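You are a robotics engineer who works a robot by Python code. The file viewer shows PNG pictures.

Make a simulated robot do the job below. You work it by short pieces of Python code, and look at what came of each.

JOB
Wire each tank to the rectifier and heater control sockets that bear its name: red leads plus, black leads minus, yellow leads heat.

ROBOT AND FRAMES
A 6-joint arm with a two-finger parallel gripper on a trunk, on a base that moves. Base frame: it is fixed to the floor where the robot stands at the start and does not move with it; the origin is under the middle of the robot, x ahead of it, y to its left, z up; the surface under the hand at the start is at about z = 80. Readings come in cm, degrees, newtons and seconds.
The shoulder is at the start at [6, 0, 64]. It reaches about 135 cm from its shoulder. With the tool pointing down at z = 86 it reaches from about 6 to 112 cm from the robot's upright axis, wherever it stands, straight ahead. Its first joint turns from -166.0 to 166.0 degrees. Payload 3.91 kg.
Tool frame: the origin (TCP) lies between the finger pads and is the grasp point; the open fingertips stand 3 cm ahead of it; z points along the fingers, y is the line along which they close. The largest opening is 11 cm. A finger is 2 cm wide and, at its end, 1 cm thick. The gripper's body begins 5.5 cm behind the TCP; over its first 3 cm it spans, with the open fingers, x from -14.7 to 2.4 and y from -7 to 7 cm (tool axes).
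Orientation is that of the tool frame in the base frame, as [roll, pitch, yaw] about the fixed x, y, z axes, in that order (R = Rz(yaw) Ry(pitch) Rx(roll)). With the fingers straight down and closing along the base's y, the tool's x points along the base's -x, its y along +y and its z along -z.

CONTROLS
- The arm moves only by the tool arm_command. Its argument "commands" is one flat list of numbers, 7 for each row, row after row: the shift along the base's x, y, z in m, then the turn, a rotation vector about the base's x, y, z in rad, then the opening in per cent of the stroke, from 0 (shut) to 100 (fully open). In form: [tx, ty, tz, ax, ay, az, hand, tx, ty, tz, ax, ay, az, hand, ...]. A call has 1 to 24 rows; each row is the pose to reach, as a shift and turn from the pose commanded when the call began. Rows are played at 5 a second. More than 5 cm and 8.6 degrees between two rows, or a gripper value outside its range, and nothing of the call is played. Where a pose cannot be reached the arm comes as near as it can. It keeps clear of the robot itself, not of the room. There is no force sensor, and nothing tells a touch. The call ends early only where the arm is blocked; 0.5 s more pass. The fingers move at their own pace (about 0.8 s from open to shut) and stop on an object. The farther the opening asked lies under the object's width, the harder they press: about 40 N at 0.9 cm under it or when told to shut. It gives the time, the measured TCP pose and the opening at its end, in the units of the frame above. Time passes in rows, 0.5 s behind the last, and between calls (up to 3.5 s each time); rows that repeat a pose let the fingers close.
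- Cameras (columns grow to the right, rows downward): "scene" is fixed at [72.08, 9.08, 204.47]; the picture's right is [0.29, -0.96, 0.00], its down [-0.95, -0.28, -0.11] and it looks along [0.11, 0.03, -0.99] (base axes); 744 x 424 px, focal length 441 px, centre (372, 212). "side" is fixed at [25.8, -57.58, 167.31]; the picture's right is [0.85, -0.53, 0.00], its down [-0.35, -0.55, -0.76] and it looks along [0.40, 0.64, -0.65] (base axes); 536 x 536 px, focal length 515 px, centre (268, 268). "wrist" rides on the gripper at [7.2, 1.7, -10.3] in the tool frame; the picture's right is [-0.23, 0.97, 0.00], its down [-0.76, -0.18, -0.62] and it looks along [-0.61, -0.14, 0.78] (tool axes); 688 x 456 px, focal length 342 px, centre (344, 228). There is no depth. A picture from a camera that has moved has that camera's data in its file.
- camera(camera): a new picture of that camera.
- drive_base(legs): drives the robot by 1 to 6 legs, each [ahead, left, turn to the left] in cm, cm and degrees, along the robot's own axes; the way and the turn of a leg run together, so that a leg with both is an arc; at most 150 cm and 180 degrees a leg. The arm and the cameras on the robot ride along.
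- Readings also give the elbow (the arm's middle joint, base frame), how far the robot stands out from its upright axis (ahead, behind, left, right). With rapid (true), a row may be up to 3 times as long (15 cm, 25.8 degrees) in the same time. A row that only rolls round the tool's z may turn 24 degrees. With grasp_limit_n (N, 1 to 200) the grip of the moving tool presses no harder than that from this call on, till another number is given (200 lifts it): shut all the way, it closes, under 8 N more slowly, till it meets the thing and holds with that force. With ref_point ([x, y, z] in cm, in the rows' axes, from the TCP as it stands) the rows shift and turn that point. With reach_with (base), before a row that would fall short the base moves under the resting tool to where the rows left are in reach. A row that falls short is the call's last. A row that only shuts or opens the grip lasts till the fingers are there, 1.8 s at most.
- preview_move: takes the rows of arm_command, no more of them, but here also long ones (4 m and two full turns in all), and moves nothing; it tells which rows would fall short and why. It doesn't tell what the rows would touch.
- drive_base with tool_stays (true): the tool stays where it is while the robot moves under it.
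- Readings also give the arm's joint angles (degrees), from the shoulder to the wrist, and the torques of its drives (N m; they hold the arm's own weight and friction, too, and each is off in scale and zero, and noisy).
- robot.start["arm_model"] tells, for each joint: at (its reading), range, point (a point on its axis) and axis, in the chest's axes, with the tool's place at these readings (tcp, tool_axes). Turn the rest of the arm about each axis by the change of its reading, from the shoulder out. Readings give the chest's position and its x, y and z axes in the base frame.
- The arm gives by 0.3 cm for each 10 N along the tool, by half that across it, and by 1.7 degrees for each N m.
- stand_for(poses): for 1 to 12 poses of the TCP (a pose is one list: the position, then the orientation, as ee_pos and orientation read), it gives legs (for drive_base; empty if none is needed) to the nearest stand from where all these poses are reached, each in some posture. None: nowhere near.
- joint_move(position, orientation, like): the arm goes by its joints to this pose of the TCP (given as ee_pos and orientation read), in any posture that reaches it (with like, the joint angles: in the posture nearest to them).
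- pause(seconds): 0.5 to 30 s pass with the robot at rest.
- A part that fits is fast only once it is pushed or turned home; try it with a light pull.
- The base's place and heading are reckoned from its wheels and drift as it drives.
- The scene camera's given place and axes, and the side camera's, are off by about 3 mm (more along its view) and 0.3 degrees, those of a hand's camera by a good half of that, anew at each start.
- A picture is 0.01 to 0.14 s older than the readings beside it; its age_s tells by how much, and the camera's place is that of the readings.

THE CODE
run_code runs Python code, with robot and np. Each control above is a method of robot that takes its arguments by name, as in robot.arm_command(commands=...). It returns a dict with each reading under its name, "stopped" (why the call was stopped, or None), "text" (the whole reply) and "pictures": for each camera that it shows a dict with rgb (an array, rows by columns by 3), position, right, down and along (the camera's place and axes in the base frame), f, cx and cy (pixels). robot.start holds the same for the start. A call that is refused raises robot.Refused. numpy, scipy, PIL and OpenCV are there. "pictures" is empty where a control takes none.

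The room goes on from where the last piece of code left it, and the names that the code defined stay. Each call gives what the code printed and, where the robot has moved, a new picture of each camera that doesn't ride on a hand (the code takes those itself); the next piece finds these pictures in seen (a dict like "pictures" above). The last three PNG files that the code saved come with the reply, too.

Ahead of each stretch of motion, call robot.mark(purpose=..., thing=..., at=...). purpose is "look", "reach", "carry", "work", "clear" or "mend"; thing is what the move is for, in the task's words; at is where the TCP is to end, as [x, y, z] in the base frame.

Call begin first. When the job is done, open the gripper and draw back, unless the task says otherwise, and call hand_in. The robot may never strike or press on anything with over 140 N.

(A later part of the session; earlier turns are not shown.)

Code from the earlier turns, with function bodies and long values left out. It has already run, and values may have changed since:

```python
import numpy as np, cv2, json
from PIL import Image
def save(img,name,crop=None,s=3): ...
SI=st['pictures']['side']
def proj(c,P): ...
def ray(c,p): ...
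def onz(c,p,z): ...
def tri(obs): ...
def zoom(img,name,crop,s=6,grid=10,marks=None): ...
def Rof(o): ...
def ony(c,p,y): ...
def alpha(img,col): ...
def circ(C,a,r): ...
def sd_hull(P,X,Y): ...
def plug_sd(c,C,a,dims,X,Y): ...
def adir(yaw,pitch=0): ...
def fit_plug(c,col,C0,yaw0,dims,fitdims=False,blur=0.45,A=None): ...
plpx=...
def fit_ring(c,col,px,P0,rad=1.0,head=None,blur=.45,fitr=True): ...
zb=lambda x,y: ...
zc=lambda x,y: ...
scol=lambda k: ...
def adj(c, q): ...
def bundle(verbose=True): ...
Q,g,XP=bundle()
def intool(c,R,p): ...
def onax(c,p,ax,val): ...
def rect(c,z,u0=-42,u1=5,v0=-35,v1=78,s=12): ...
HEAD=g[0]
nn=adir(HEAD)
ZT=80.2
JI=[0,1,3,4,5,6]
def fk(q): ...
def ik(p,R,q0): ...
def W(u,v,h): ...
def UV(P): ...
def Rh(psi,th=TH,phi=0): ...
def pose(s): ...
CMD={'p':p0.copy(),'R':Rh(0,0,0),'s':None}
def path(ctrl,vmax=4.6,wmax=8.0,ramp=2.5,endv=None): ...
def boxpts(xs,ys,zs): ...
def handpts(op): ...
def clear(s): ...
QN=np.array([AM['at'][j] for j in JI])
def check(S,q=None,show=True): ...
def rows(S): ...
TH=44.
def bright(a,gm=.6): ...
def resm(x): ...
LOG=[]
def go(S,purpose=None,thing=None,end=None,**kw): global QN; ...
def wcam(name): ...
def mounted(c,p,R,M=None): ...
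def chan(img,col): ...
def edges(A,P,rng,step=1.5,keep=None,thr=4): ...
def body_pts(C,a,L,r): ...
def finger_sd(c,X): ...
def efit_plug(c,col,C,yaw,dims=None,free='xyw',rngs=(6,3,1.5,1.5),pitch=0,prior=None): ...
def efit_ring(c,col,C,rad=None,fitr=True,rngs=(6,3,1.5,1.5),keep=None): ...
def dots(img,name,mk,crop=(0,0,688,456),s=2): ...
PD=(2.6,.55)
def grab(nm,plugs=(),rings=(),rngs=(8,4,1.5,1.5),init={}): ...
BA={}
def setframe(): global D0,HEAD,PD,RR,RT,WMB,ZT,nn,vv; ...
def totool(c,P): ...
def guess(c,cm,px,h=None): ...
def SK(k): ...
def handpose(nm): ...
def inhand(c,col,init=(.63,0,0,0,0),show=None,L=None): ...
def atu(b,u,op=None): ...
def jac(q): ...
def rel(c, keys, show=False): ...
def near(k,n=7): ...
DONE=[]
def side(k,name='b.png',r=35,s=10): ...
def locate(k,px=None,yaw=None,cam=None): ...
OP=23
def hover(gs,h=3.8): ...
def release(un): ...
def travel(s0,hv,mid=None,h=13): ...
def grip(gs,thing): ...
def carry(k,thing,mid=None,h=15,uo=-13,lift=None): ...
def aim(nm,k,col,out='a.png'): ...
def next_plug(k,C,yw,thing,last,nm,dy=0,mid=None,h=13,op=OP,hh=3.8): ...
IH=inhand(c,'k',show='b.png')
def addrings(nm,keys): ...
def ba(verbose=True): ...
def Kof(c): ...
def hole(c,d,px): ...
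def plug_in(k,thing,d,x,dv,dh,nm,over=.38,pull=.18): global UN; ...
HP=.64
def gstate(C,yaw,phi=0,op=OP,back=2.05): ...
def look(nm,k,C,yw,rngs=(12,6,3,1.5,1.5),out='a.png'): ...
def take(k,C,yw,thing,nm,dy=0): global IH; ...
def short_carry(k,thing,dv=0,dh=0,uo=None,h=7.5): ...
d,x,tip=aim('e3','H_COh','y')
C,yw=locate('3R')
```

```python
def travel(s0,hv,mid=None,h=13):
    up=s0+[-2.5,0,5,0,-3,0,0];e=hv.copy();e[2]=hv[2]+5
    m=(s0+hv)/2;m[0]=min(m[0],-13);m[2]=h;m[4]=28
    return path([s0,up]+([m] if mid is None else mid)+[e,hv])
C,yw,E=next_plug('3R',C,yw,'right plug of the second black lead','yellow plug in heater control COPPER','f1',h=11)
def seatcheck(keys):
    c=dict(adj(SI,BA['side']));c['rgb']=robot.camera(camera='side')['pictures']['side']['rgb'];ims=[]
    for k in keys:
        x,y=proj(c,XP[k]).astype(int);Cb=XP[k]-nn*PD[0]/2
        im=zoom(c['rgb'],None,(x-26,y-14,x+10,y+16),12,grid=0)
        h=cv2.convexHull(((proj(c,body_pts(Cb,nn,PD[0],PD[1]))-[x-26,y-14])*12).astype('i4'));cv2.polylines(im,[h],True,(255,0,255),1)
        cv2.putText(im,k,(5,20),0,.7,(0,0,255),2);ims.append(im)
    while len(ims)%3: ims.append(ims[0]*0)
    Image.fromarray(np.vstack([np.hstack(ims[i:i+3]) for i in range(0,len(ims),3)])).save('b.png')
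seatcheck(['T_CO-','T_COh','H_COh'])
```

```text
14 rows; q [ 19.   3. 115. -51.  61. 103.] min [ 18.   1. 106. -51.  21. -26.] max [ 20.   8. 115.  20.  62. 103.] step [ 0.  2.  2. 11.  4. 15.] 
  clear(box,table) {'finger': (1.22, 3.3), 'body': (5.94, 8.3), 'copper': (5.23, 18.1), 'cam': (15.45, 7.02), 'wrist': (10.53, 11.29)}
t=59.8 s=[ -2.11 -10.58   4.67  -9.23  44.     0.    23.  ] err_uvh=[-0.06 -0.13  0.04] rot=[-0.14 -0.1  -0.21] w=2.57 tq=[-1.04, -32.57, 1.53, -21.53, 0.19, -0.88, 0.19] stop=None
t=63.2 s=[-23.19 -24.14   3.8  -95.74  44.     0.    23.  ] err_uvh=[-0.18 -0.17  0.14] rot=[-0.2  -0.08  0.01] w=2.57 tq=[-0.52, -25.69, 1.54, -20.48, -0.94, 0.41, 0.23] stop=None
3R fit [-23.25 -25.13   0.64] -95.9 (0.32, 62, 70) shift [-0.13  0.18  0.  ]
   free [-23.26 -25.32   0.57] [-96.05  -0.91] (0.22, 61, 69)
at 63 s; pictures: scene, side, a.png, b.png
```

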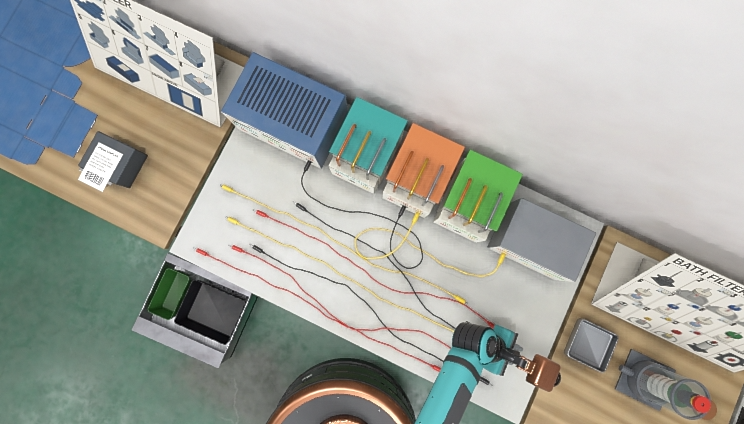

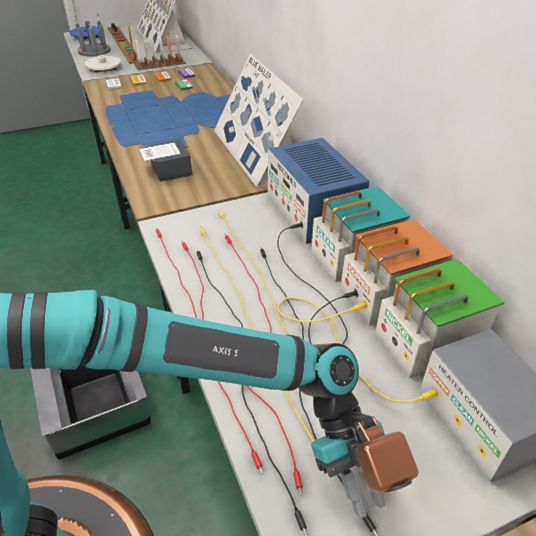

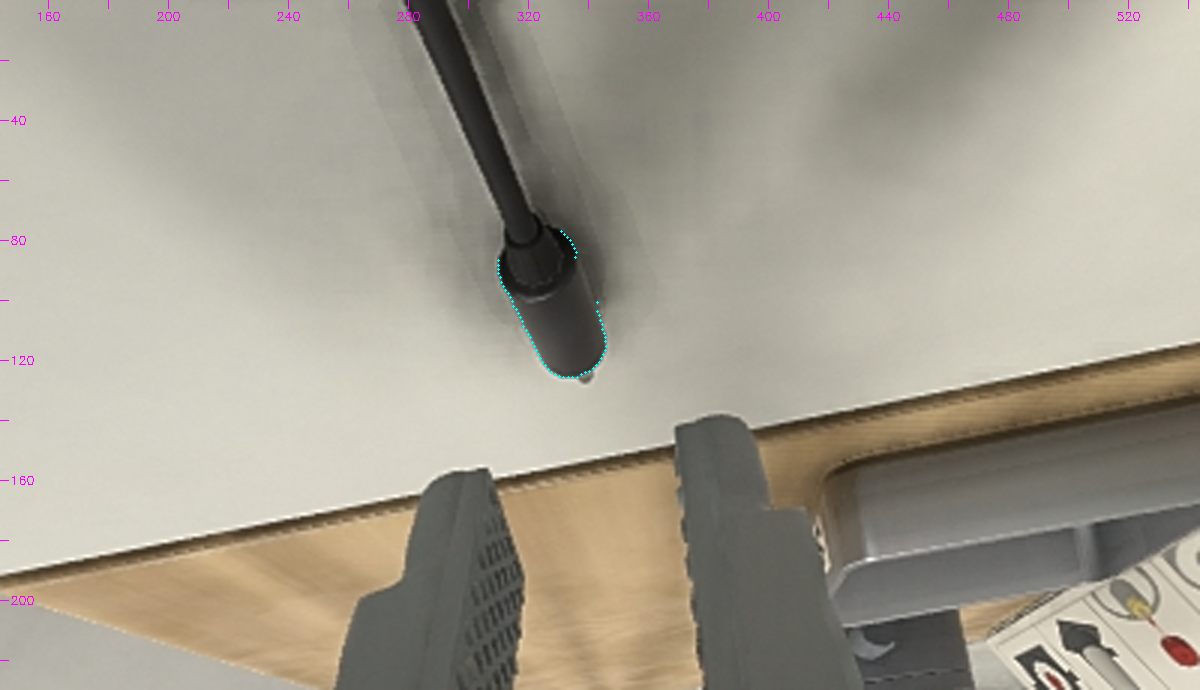

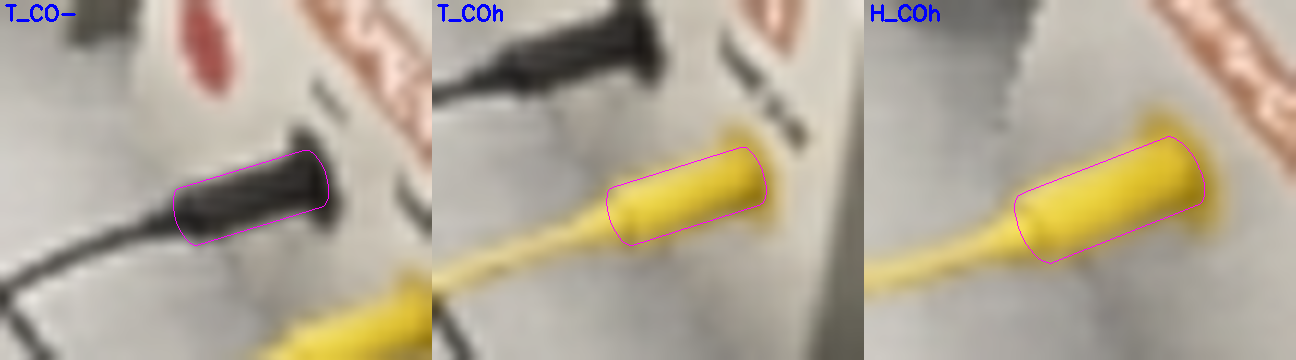

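```python
take('3R',C+adir(yw)*.05,yw,'right plug of the second black lead','f2')
carry('T_CL-','black lead to CLEAN tank minus',mid=[[-24,2,15,-45,36,0,0],[-19,28,14,HEAD-5,40,0,0]])
d,x,tip=aim('f3','T_CL-','k')
```

```text
5 rows; q [ 19.   5. 117. -52.  59. 106.] min [ 19.   3. 116. -52.  59. 102.] max [ 19.   5. 117. -51.  61. 106.] step [0. 1. 1. 1. 1. 1.] 
  clear(box,table) {'finger': (20.48, 0.14), 'body': (17.88, 5.14), 'copper': (19.33, 14.94), 'cam': (20.8, 3.86), 'wrist': (18.39, 8.13)}
t=64.9 s=[-23.29 -24.51   0.64 -95.86  44.     0.     0.  ] err_uvh=[-0.12 -0.23  0.09] rot=[-0.1   0.07  0.19] w=1.01 tq=[-0.55, -25.64, 1.51, -19.96, -0.66, 0.29, 0.24] stop=None
in hand [ 0.67  0.04 -0.05  1.46 -1.05] tip(a,y,up) [ 3.55  0.11 -0.1 ] n 28 rms 0.10984922186273444
19 rows; q [-20.  14. 101. -40.  31.  58.] min [-22.  -9. 101. -52.  31.  56.] max [ 19.  14. 118. -34.  60. 105.] step [4. 4. 2. 2. 3. 6.] 
  clear(box,table) {'finger': (3.16, 1.32), 'body': (8.11, 6.32), 'copper': (2.94, 16.11), 'cam': (17.45, 5.04), 'wrist': (11.93, 9.31)}
t=70.2 s=[-4.6  35.29  4.63 -9.23 44.    0.    0.  ] err_uvh=[-0.1  -0.14  0.03] rot=[-0.14  0.2  -0.11] w=1.01 tq=[0.32, -37.57, 1.1, -21.32, -0.39, -0.63, 0.19] stop=None
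rel [-0.15 -0.1  -0.09 -0.04 -0.01  0.12] ['T_CL+', 'T_CLh', 'T_CO+', 'R_CO+'] K [-4.75 35.19  4.54]
in hand [ 0.6   0.02 -0.07 -0.08 -2.77] tip(a,y,up) [ 3.48  0.02 -0.21] n 25 rms 0.45226608171671795
socket [ 0.   35.25  4.63] K offset [-0.06 -0.09] tip offset [-0.04 -0.29]
at 70 s; pictures: scene, side, c.png, a.png
```

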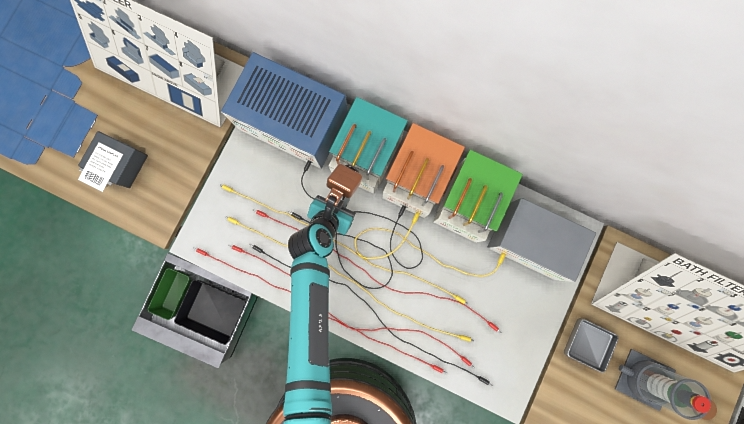

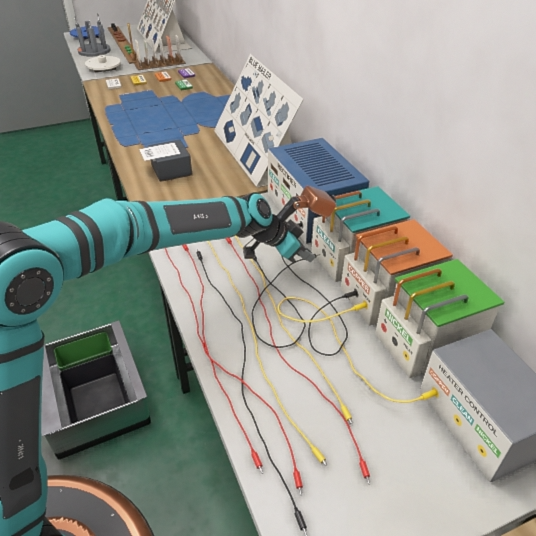

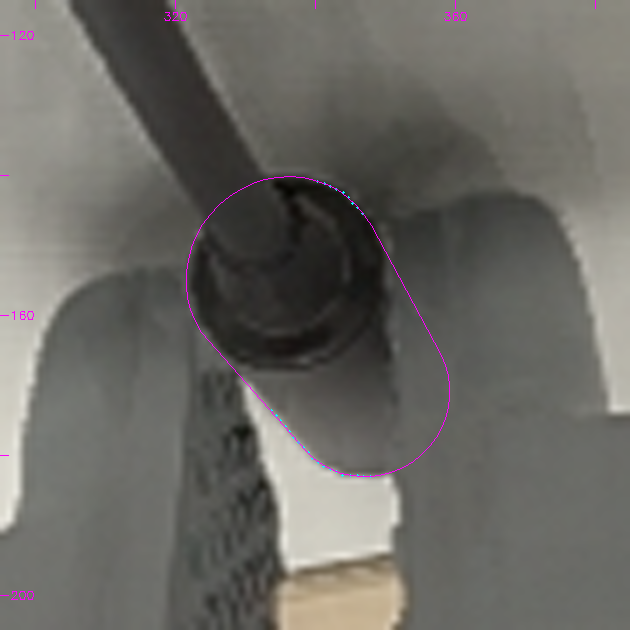

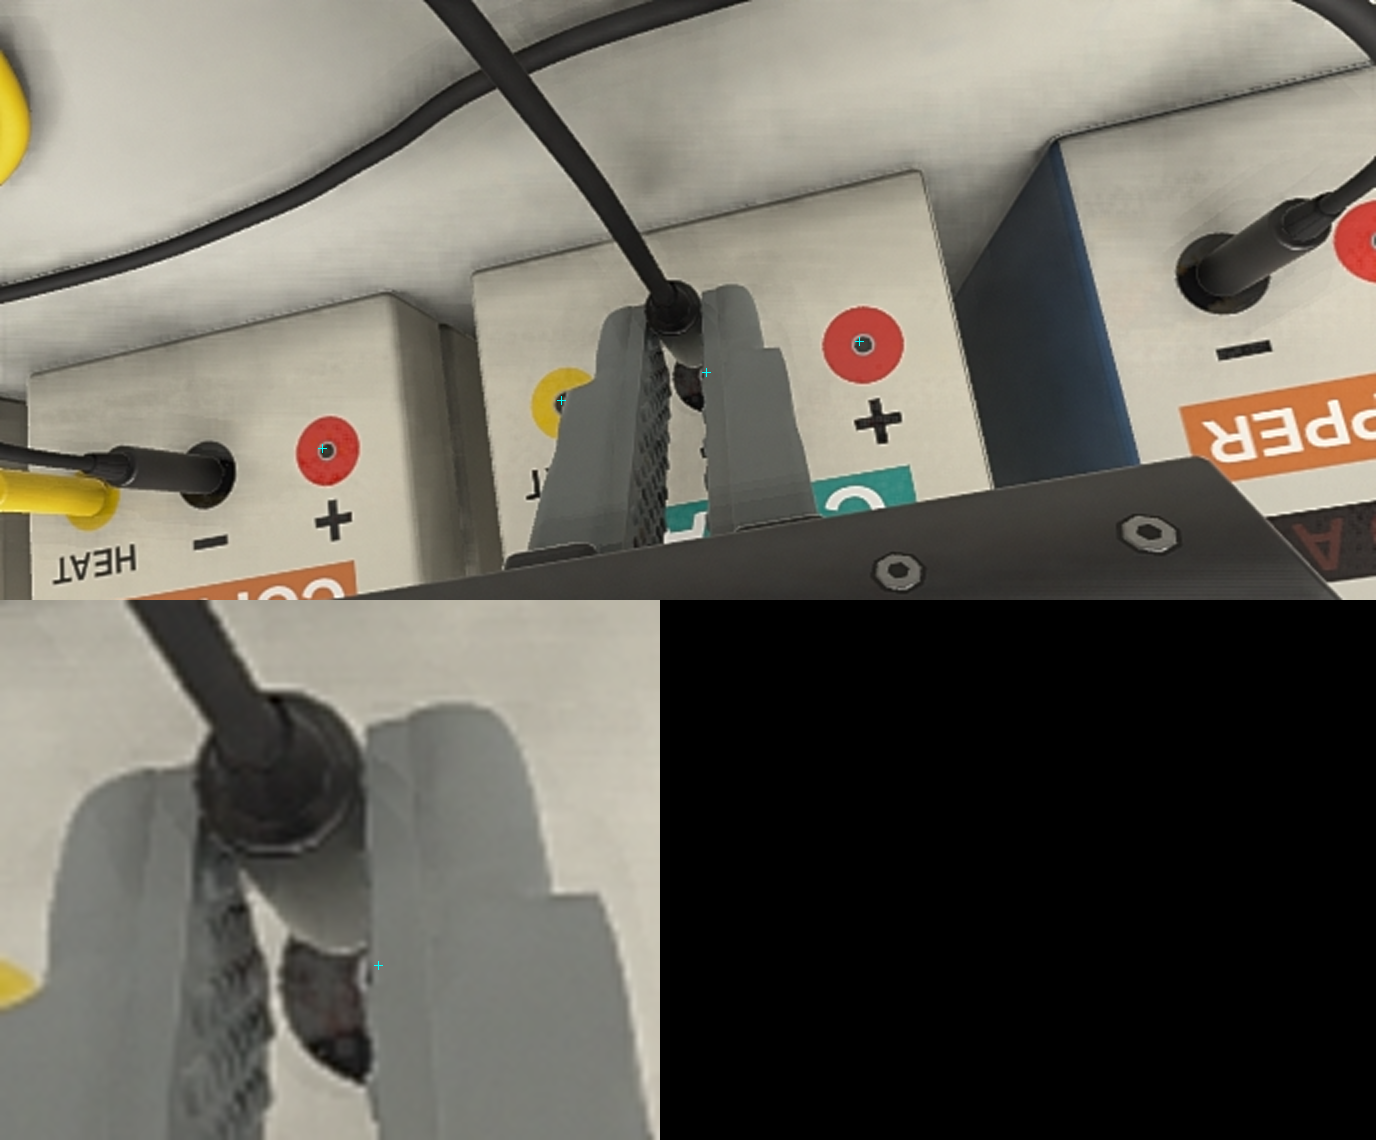

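```python
ok=plug_in('T_CL-','black plug in CLEAN tank minus',d,IH[0],.03,.16,'f4')
def top(name='a.png',crop=(190,140,540,400),s=4):
    zoom(robot.camera(camera='scene')['pictures']['scene']['rgb'],name,crop,s)
top();locate('4L');locate('3L',(296,216),75);
```

```text
t=72.1 s=[-1.53 35.32  4.79 -9.23 44.    0.    0.  ] err_uvh=[-0.68 -0.26  0.06] rot=[-0.22  0.8  -0.28] w=1.01 tq=[4.37, -35.36, 1.8, -28.16, -1.78, -3.45, 0.19] stop=None
rel [-0.71 -0.08 -0.02 -0.01  0.1  -0.  ] ['T_CL+'] K [-2.24 35.24  4.77]
seated K -2.24 expected -2.05
t=72.9 s=[-2.31 35.32  4.79 -9.23 44.    0.    0.  ] err_uvh=[ 0.04 -0.25  0.21] rot=[ 0.    0.1  -0.07] w=1.01 tq=[-0.45, -37.54, 1.95, -21.13, 0.04, -0.39, 0.09] stop=None
rel [ 0.02 -0.08 -0.01 -0.07  0.01 -0.06] ['T_CL+', 'T_CLh', 'T_CO+'] K [-2.29 35.24  4.78]
after pull K -2.29 HOLDS
4L was [-16.74  67.07   0.57] 81.3 now [-16.77  67.09   0.57] 80.7 0.06
3L was [-12.55  45.68   0.57] 71.9 now [-15.26  45.68   0.57] 79.3 0.21
at 73 s; pictures: scene, side, b.png, a.png
```

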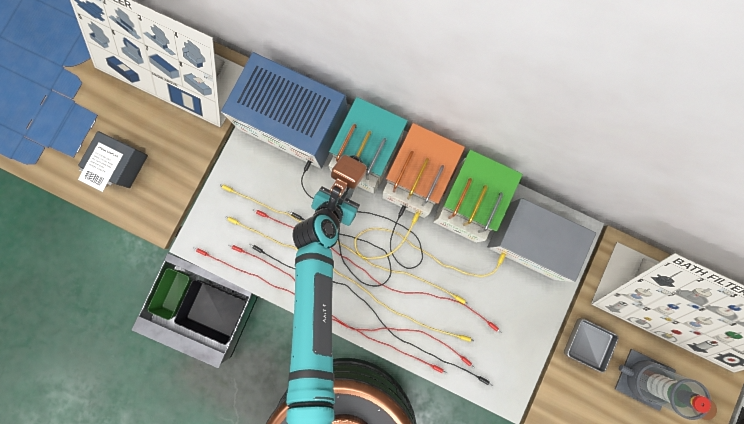

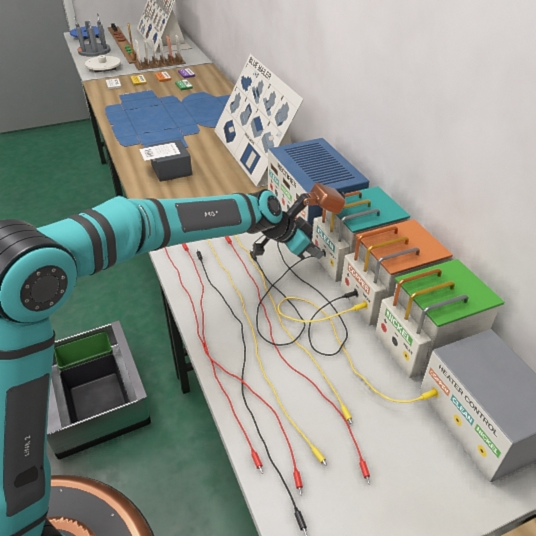

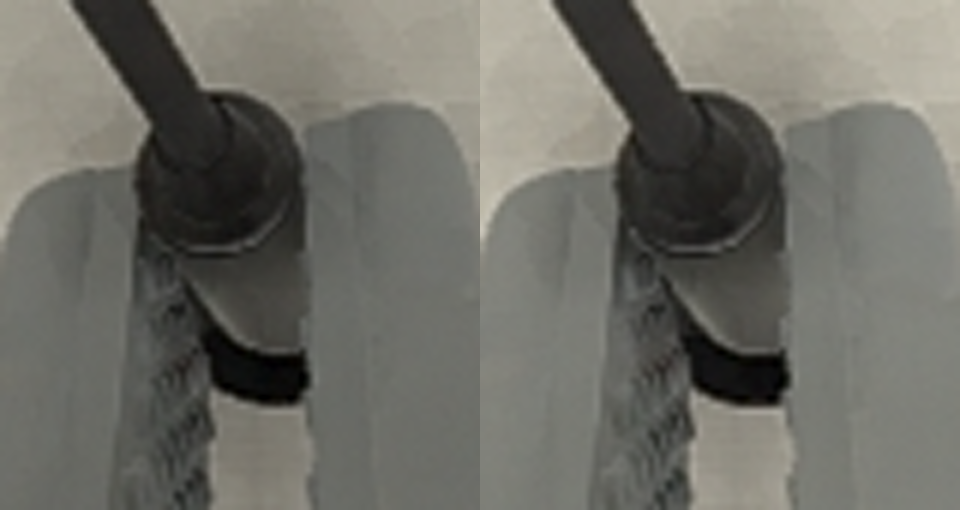

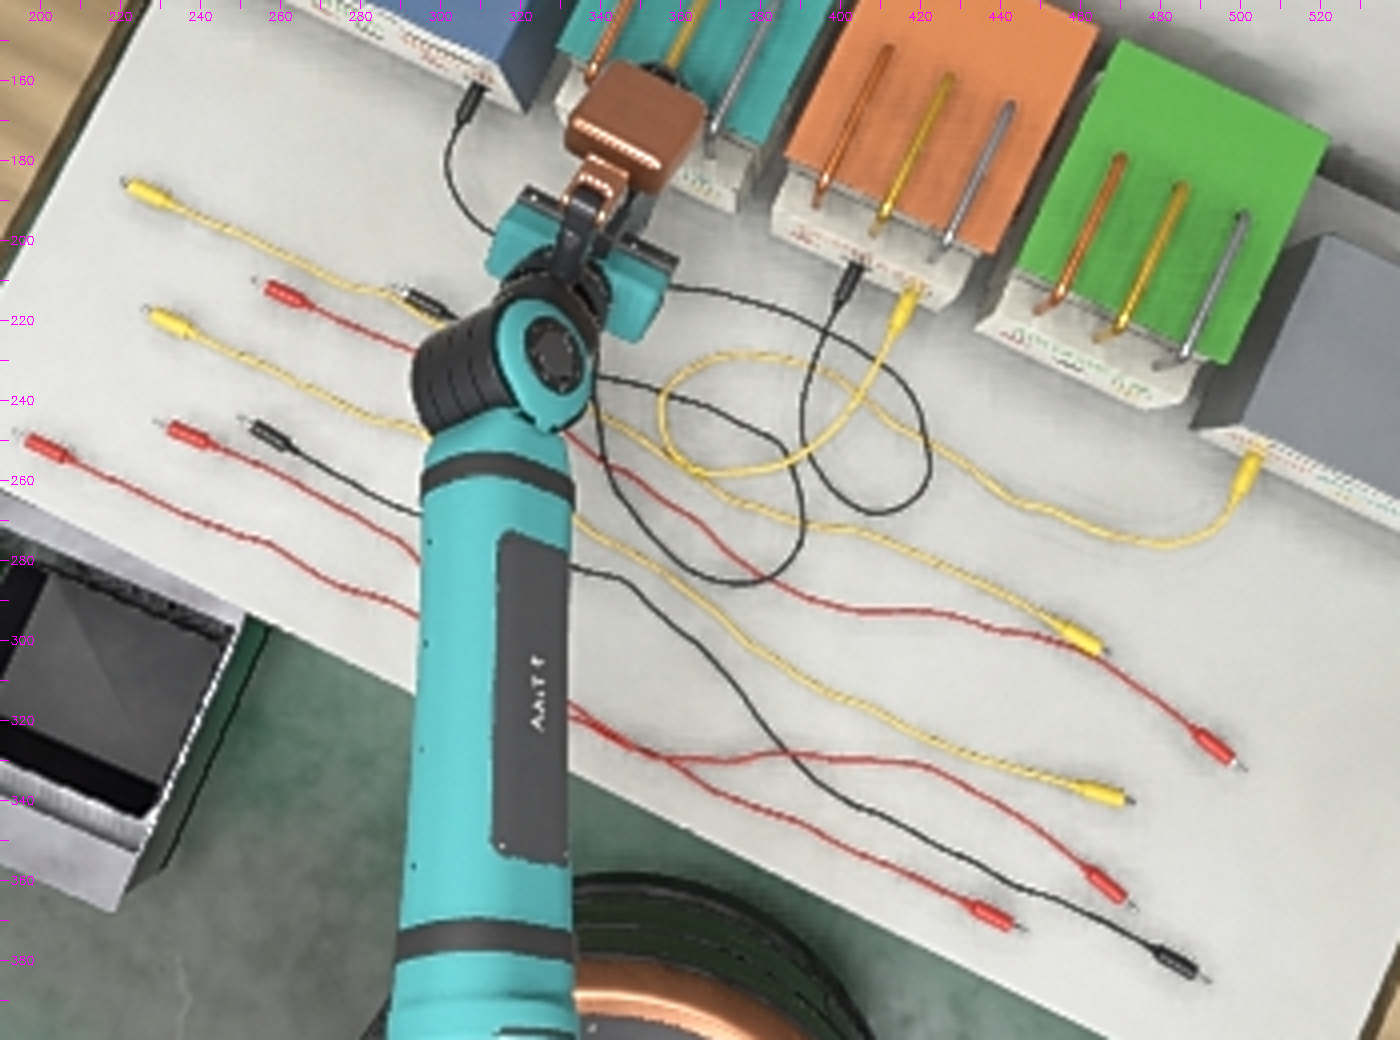

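```python
s=CMD['s'].copy();s[0]-=.13
go([s],'work','black plug in CLEAN tank minus: light pull')
c=wcam('f4q');d2=rel(c,near('T_CL-',8))
assert CMD['s'][0]+d2[0]>-2.36
UN=-2.2
C,yw,E=next_plug('4L',XP['4L'],81,'left plug of the second yellow lead','black plug in CLEAN tank minus','g1',h=12)
top('b.png')
```

```text
t=73.2 s=[-2.44 35.32  4.79 -9.23 44.    0.    0.  ] err_uvh=[ 0.17 -0.26  0.2 ] rot=[-0.14 -0.1  -0.11] w=1.01 tq=[-1.13, -38.24, 1.39, -19.44, -0.07, -0.31, 0.19] stop=None
rel [ 0.15 -0.09 -0.02 -0.05 -0.09  0.01] ['T_CL+', 'T_CLh', 'T_CO+'] K [-2.28 35.23  4.77]
15 rows; q [-28.  24.  87.  47.  50. -78.] min [-28.  13.  86. -39.  32. -78.] max [-19.  24.  99.  47.  50.  56.] step [ 1.  2.  1.  9.  2. 13.] 
  clear(box,table) {'finger': (1.28, 3.3), 'body': (6.63, 8.3), 'copper': (2.33, 18.1), 'cam': (15.53, 7.02), 'wrist': (9.98, 11.29)}
t=74.2 s=[-2.2  35.32  4.79 -9.23 44.    0.   23.  ] err_uvh=[-0.03 -0.2   0.18] rot=[-0.22 -0.1  -0.08] w=2.5 tq=[-0.54, -39.03, 1.12, -21.25, -0.31, -0.59, 0.15] stop=None
t=77.9 s=[-16.73  65.9    3.8   81.    44.     0.    23.  ] err_uvh=[ 0.07 -0.22 -0.05] rot=[-0.1  -0.07  0.03] w=2.5 tq=[-0.72, -46.43, 1.38, -21.65, 0.87, -0.27, 0.24] stop=None
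4L fit [-16.88  67.49   0.64] 80.8 (0.24, 70, 70) shift [-0.14  0.43  0.  ]
   free [-16.91  67.21   0.78] [80.66 -0.6 ] (0.12, 70, 70)
at 78 s; pictures: scene, side, a.png, b.png
```

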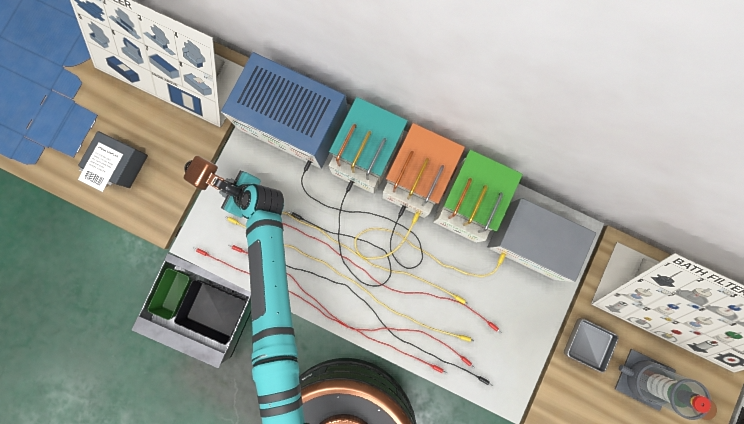

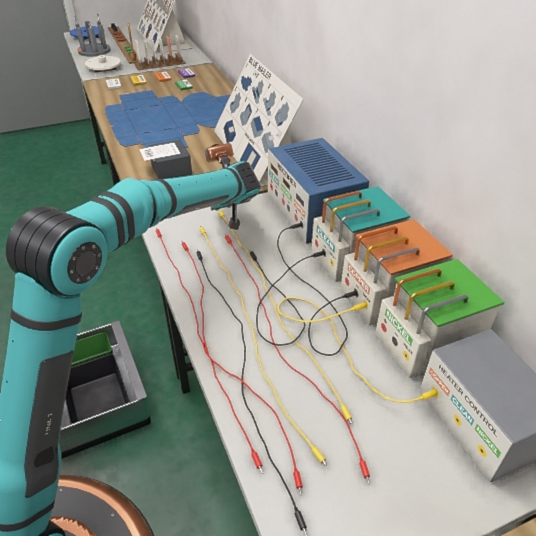

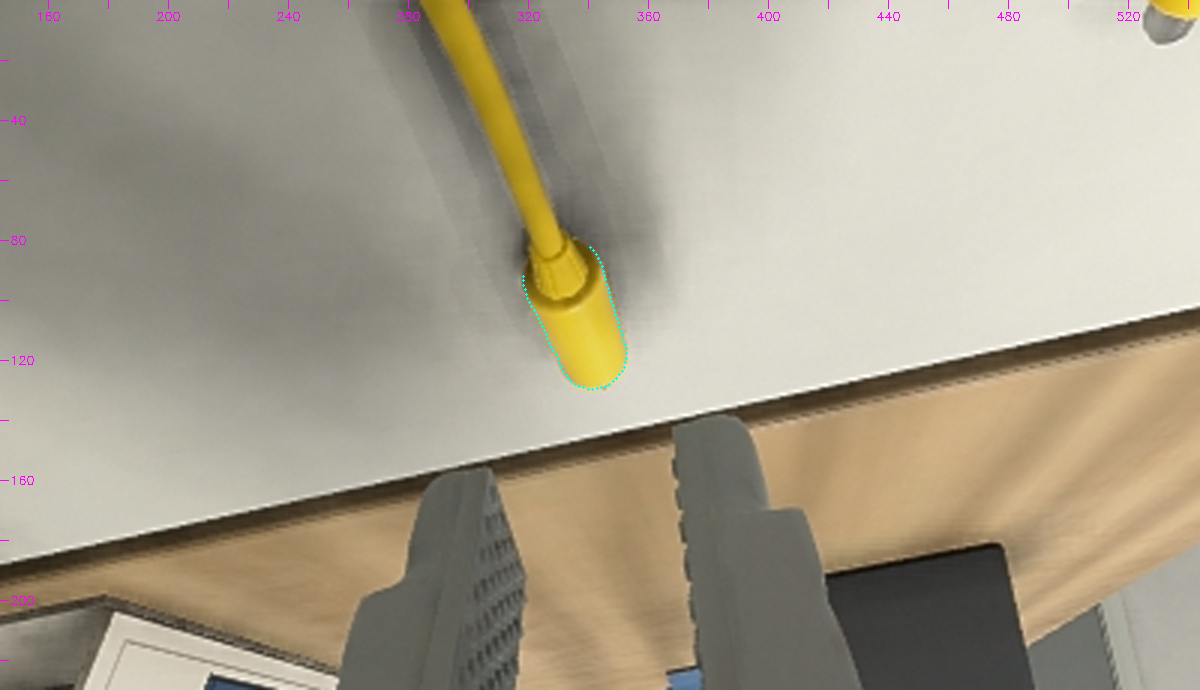

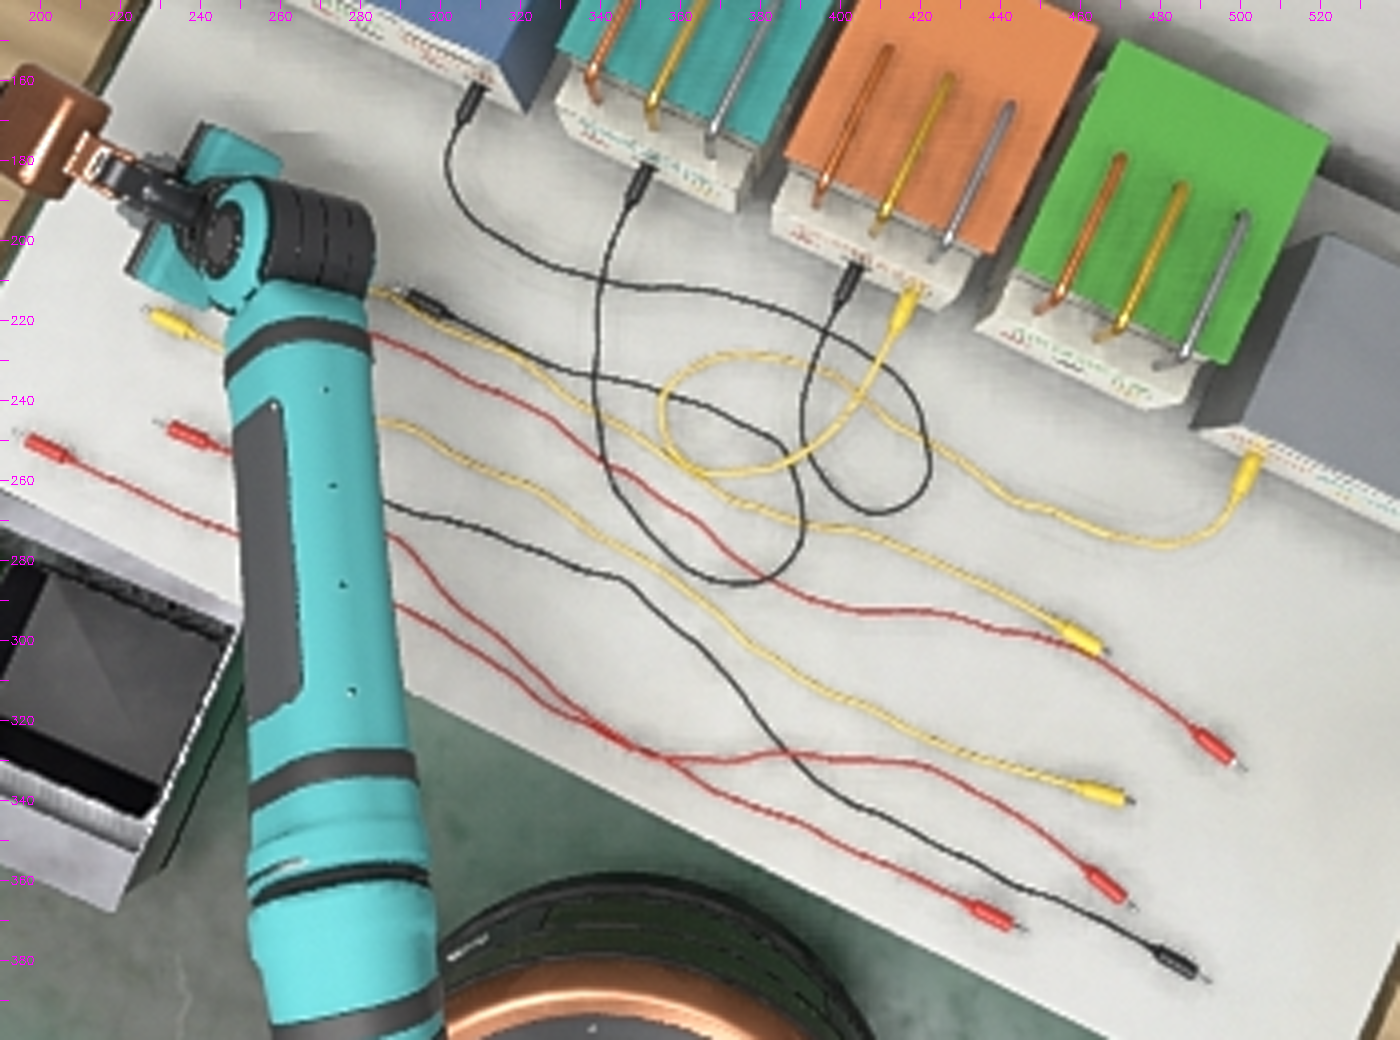

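```python
def take(k,C,yw,thing,nm,dy=0,dh=0):
    global IH
    gs=gstate(C,yw);gs[3]+=dy;gs[2]+=dh;r=grip(gs,thing);c=wcam(nm);IH=inhand(c,plpx[k][0],show='c.png')
    assert .9<r['gripper_width']<1.2 and not r['stopped']
take('4L',C-adir(yw)*.14,yw,'left plug of the second yellow lead','g2',dh=.03)
DV=.08
carry('T_NIh','yellow lead to NICKEL tank HEAT',lift=[-2,-1,7,0,0,0,0],mid=[[-25,42,14,40,36,0,0],[-22,10,14,HEAD+8,38,0,0]])
d,x,tip=aim('g3','T_NIh','y')
```

```text
5 rows; q [-28.  26.  88.  48.  47. -80.] min [-28.  24.  87.  47.  47. -80.] max [-28.  26.  88.  48.  50. -78.] step [0. 1. 1. 1. 1. 1.] 
  clear(box,table) {'finger': (14.0, 0.17), 'body': (11.2, 5.17), 'copper': (12.96, 14.97), 'cam': (16.93, 3.89), 'wrist': (10.53, 8.16)}
t=79.5 s=[-16.88  66.69   0.67  80.77  44.     0.     0.  ] err_uvh=[-0.05 -0.09 -0.07] rot=[-0.1   0.   -0.17] w=1.02 tq=[-0.87, -46.5, 1.38, -20.58, 0.85, -0.09, 0.25] stop=None
in hand [ 0.46  0.01 -0.01 -0.14  0.17] tip(a,y,up) [3.35 0.   0.  ] n 45 rms 0.3448973563870138
21 rows; q [ 11.   6. 111.   4.  19.  -5.] min [-29. -10.  88.   2.  19. -80.] max [ 11.  25. 117.  48.  48.  -3.] step [4. 4. 4. 5. 4. 8.] 
  clear(box,table) {'finger': (3.16, 1.26), 'body': (7.94, 6.26), 'copper': (2.94, 16.05), 'cam': (17.45, 4.99), 'wrist': (11.11, 9.25)}
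t=85.0 s=[-4.6  -0.9   4.63 -9.23 44.    0.    0.  ] err_uvh=[-0.09 -0.11  0.12] rot=[0.07 0.2  0.19] w=1.02 tq=[-0.54, -29.44, 1.26, -20.84, 0.13, -1.06, 0.18] stop=None
rel [-0.17 -0.02  0.04  0.12  0.    0.24] ['T_NI-', 'T_NI+', 'H_CLh', 'H_NIh'] K [-4.77 -0.93  4.67]
in hand [ 0.4  -0.02  0.03 -1.53  0.06] tip(a,y,up) [ 3.29 -0.1   0.04] n 35 rms 0.34542733987567276
socket [-0.   -0.98  4.63] K offset [0.06 0.04] tip offset [-0.04  0.07]
at 85 s; pictures: scene, side, c.png, a.png
```

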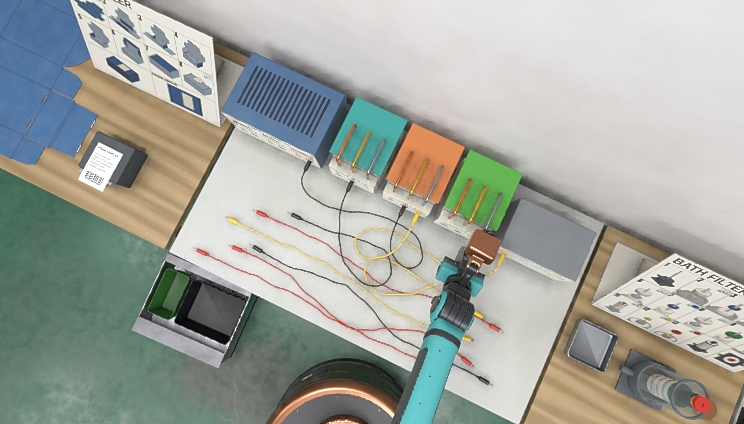

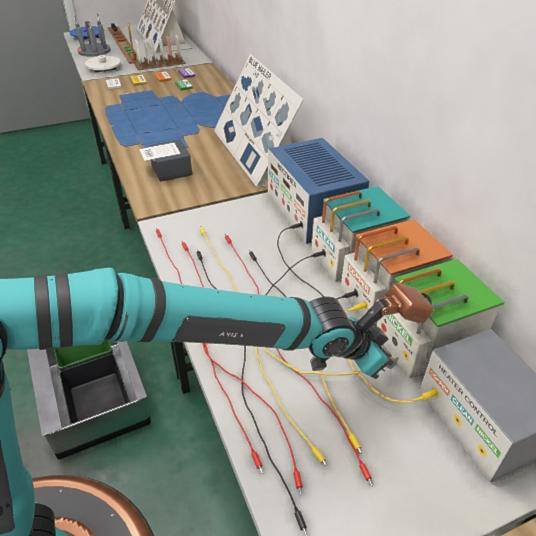

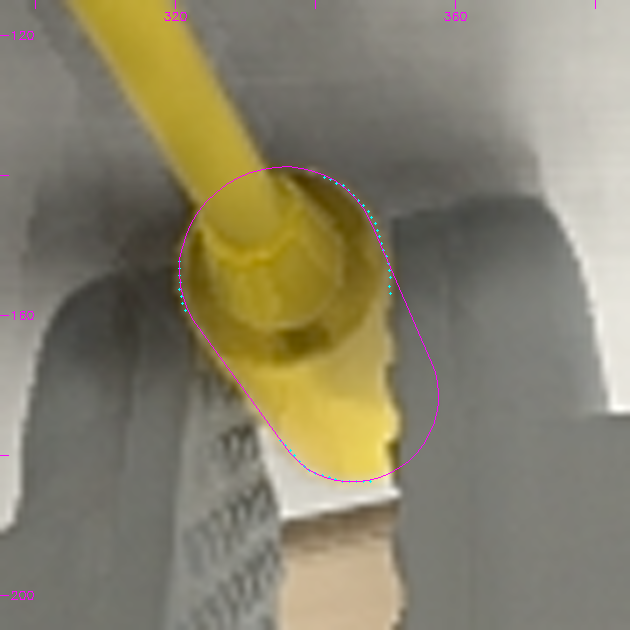

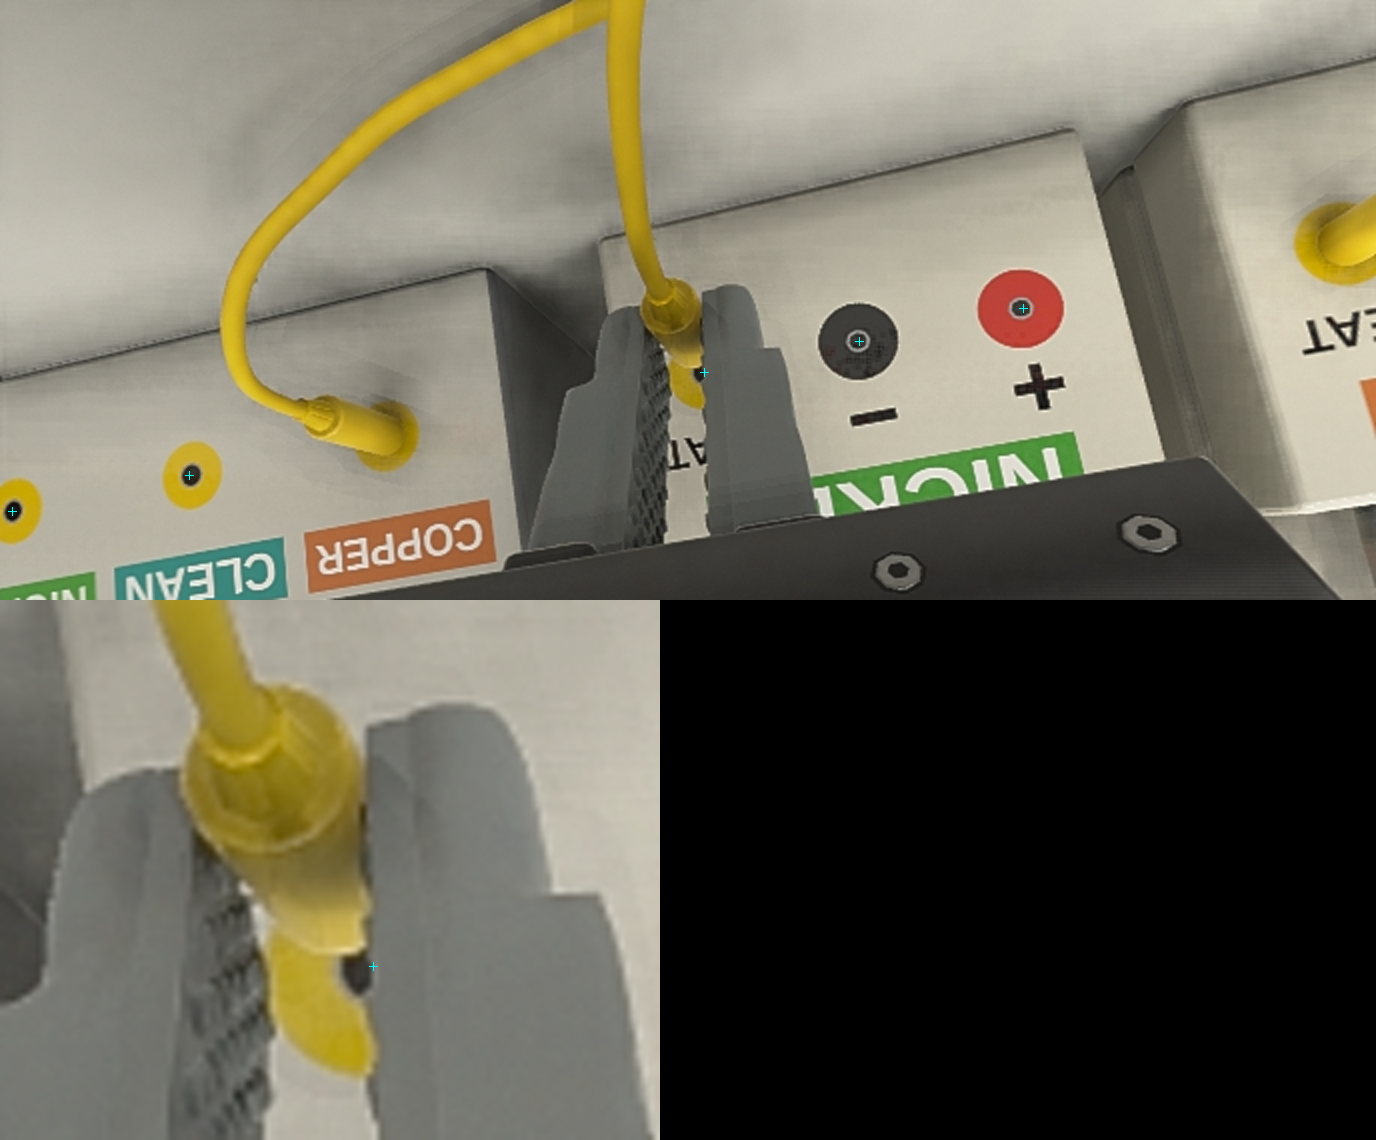

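```python
def plug_in(k,thing,d,x0,dv,dh,nm,over=.38,pull=.2):
    global UN
    s0=CMD['s'].copy();b=s0.copy();b[1]+=dv;b[2]+=dh;b[3]=HEAD
    Ke=-(x0+PD[0]/2);UN=Ke-d[0];r0=LOG[-1][1]
    us=[b[0]+.35]+list(np.linspace(b[0]+.35,UN-.9,4)[1:])+[UN-.5,UN-.15,UN+.15,UN+over]
    def force(r):
        J=jac(QN)[[2,4],0];dt=(np.array(r['joint torques'])-r0['joint torques'])[JI][[2,4]];w_=np.array([1,4.])
        return float((J*dt*w_).sum()/(J*J*w_).sum())
    r=go([atu(b,u) for u in us],'work',thing+': press home')
    c=wcam(nm+'h');d1=rel(c,near(k,8));Kh=CMD['s'][0]+d1[0]
    print('seated K',round(Kh,2),'expected',round(Ke,2),'force',round(force(r),1))
    if r['stopped'] or abs(Kh-Ke)>.25 or force(r)<7:
        print('NOT SEATED AS EXPECTED');ok=False;c2=c
    else:
        UN=Kh-.05-d[0]
        r=go([atu(b,UN+.05),atu(b,UN-pull)],'work',thing+': light pull')
        c2=wcam(nm+'p');d2=rel(c2,near(k,8));Kp=CMD['s'][0]+d2[0];ok=Kp>Kh-.13
        print('after pull K',round(Kp,2),'force',round(force(r),1),'HOLDS' if ok else 'MOVED')
        if ok: DONE.append(k)
    Image.fromarray(np.hstack([zoom(bright(q['rgb'],.75),None,(300,125,380,210),6,grid=0) for q in(c,c2)])).save('b.png')
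    return ok
ok=plug_in('T_NIh','yellow plug in NICKEL tank HEAT',d,.56,-.03,0,'g4')
top();C,yw=locate('3L',(296,216),80)
```

```text
t=86.9 s=[-1.39 -0.93  4.63 -9.23 44.    0.    0.  ] err_uvh=[-0.54 -0.03  0.04] rot=[0.07 1.   0.19] w=1.03 tq=[0.52, -29.83, 1.42, -28.4, 0.28, -4.28, 0.17] stop=None
rel [-0.62 -0.04  0.03  0.11  0.38  0.23] ['T_NI-', 'T_NI+', 'H_CLh'] K [-2.01 -0.97  4.66]
seated K -2.01 expected -1.94 force 19.6
t=87.5 s=[-2.09 -0.93  4.63 -9.23 44.    0.    0.  ] err_uvh=[ 0.11 -0.03 -0.01] rot=[-0.    0.1   0.03] w=1.03 tq=[-1.35, -31.01, 1.23, -20.37, 0.21, -0.28, 0.12] stop=None
rel [ 0.08 -0.03  0.01  0.06 -0.13  0.14] ['T_NI-', 'T_NI+', 'H_CLh'] K [-2.01 -0.97  4.64]
after pull K -2.01 force -2.8 HOLDS
3L was [-12.55  45.68   0.57] 71.9 now [-15.43  45.71   0.57] 81.3 0.19
at 88 s; pictures: scene, side, b.png, a.png
```

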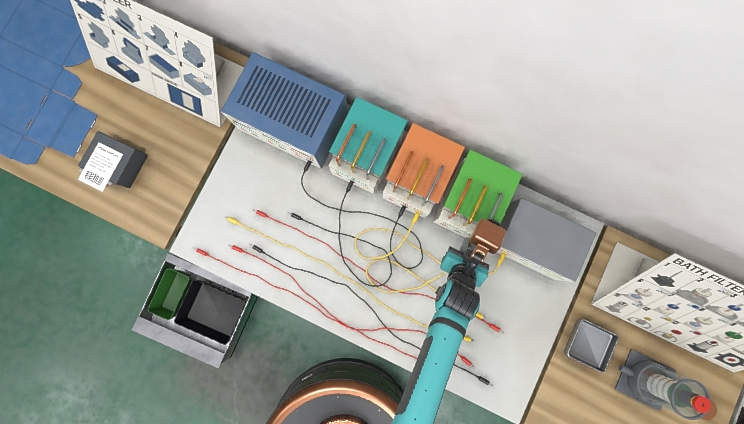

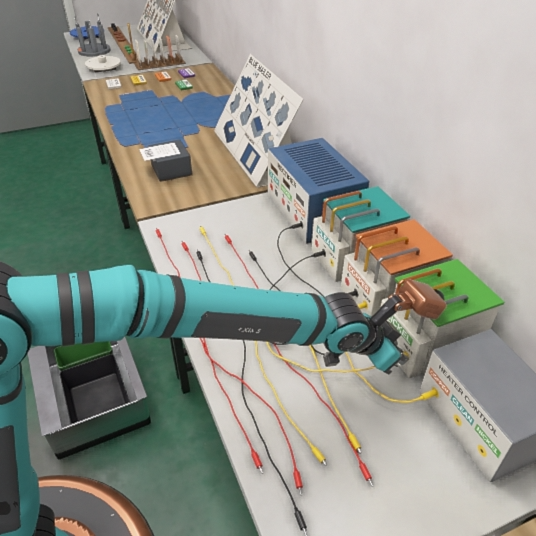

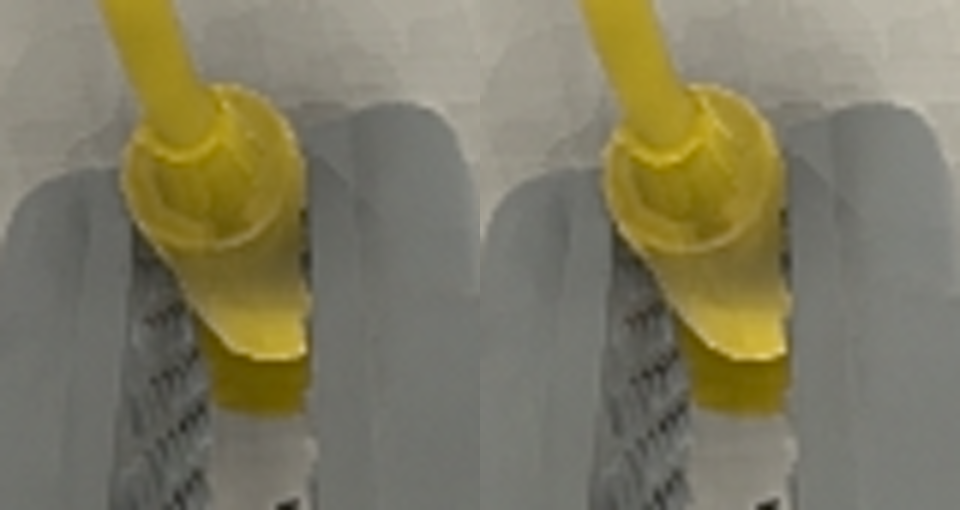

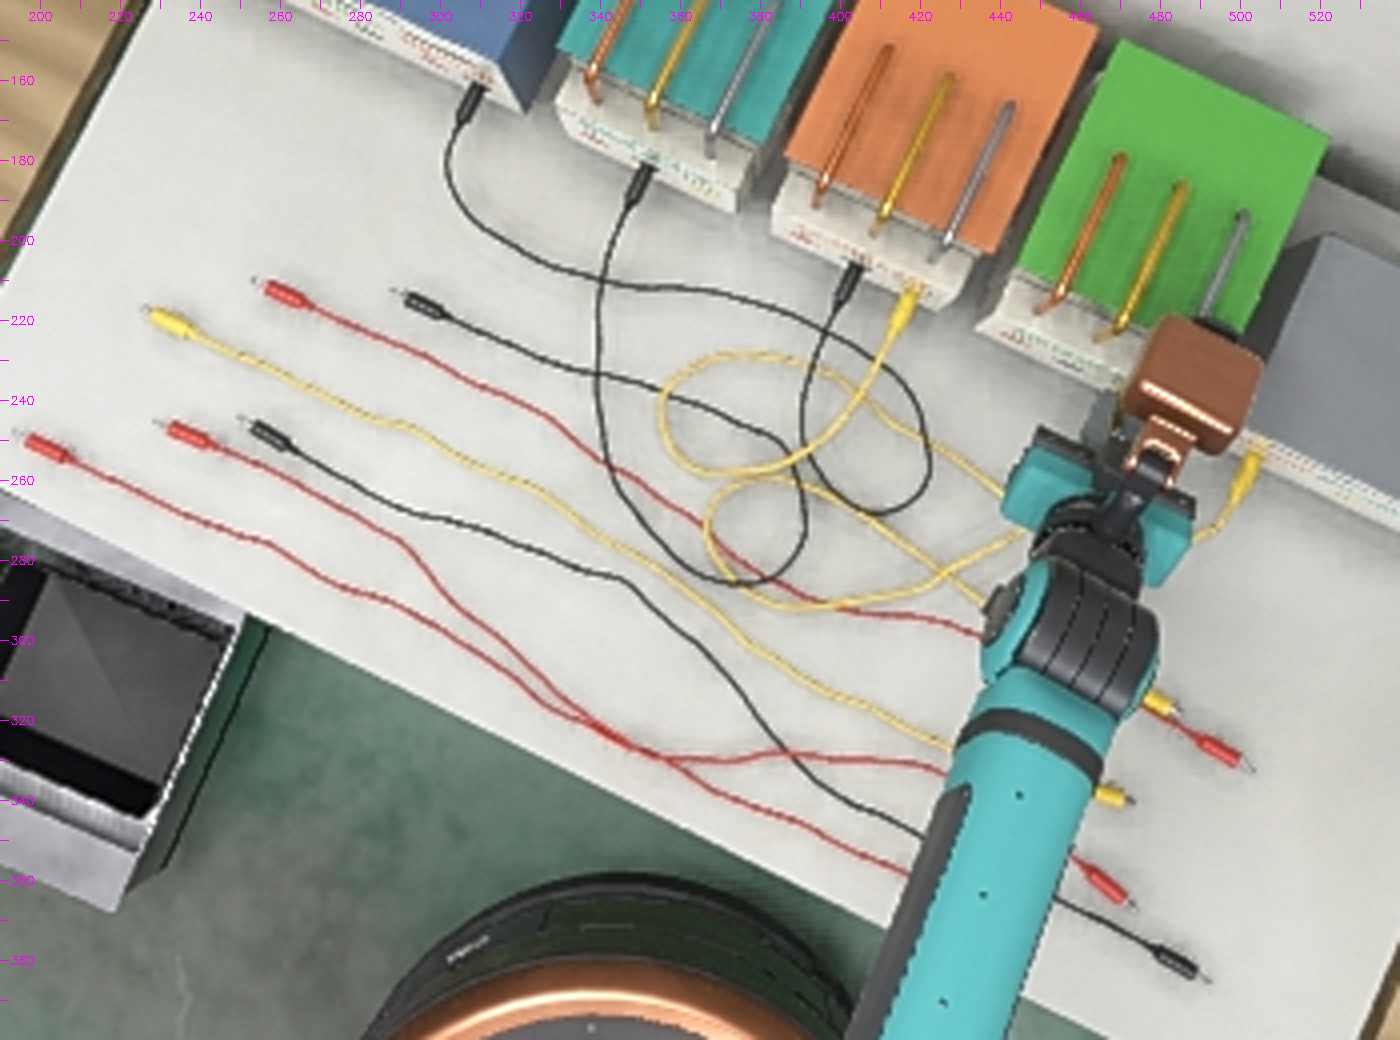

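```python
C,yw=locate('5R',(494.5,327.5),-112)
C,yw,E=next_plug('5R',C,yw,'right plug of the first red lead','yellow plug in NICKEL tank HEAT','h1',h=11)
```

```text
5R was [-19.04 -17.15   0.57] -112.3 now [-19.19 -17.61   0.57] -104.1 0.05
15 rows; q [ 11.   8. 109. -47.  73. 112.] min [  9.   3. 107. -47.  20.  -5.] max [ 11.   8. 109.   4.  73. 112.] step [ 0.  2.  1.  9.  5. 14.] 
  clear(box,table) {'finger': (1.0, 3.3), 'body': (5.79, 8.3), 'copper': (2.15, 18.1), 'cam': (14.55, 7.02), 'wrist': (9.68, 11.29)}
t=88.3 s=[-1.89 -0.93  4.63 -9.23 44.    0.   23.  ] err_uvh=[-0.07 -0.02 -0.01] rot=[0.   0.   0.03] w=2.49 tq=[0.27, -31.72, 1.42, -21.22, 0.15, -1.01, 0.14] stop=None
t=91.8 s=[ -19.09  -16.44    3.8  -104.05   44.      0.     23.  ] err_uvh=[-0.13 -0.23  0.17] rot=[-0.1   0.01 -0.05] w=2.49 tq=[-0.01, -30.62, 1.6, -20.9, -0.76, 0.49, 0.26] stop=None
5R fit [-19.18 -17.36   0.64] -103.8 (0.25, 73, 74) shift [0.01 0.24 0.  ]
   free [-19.19 -17.48   0.61] [-104.2    -1.56] (0.14, 71, 71)
at 92 s; pictures: scene, side, a.png
```

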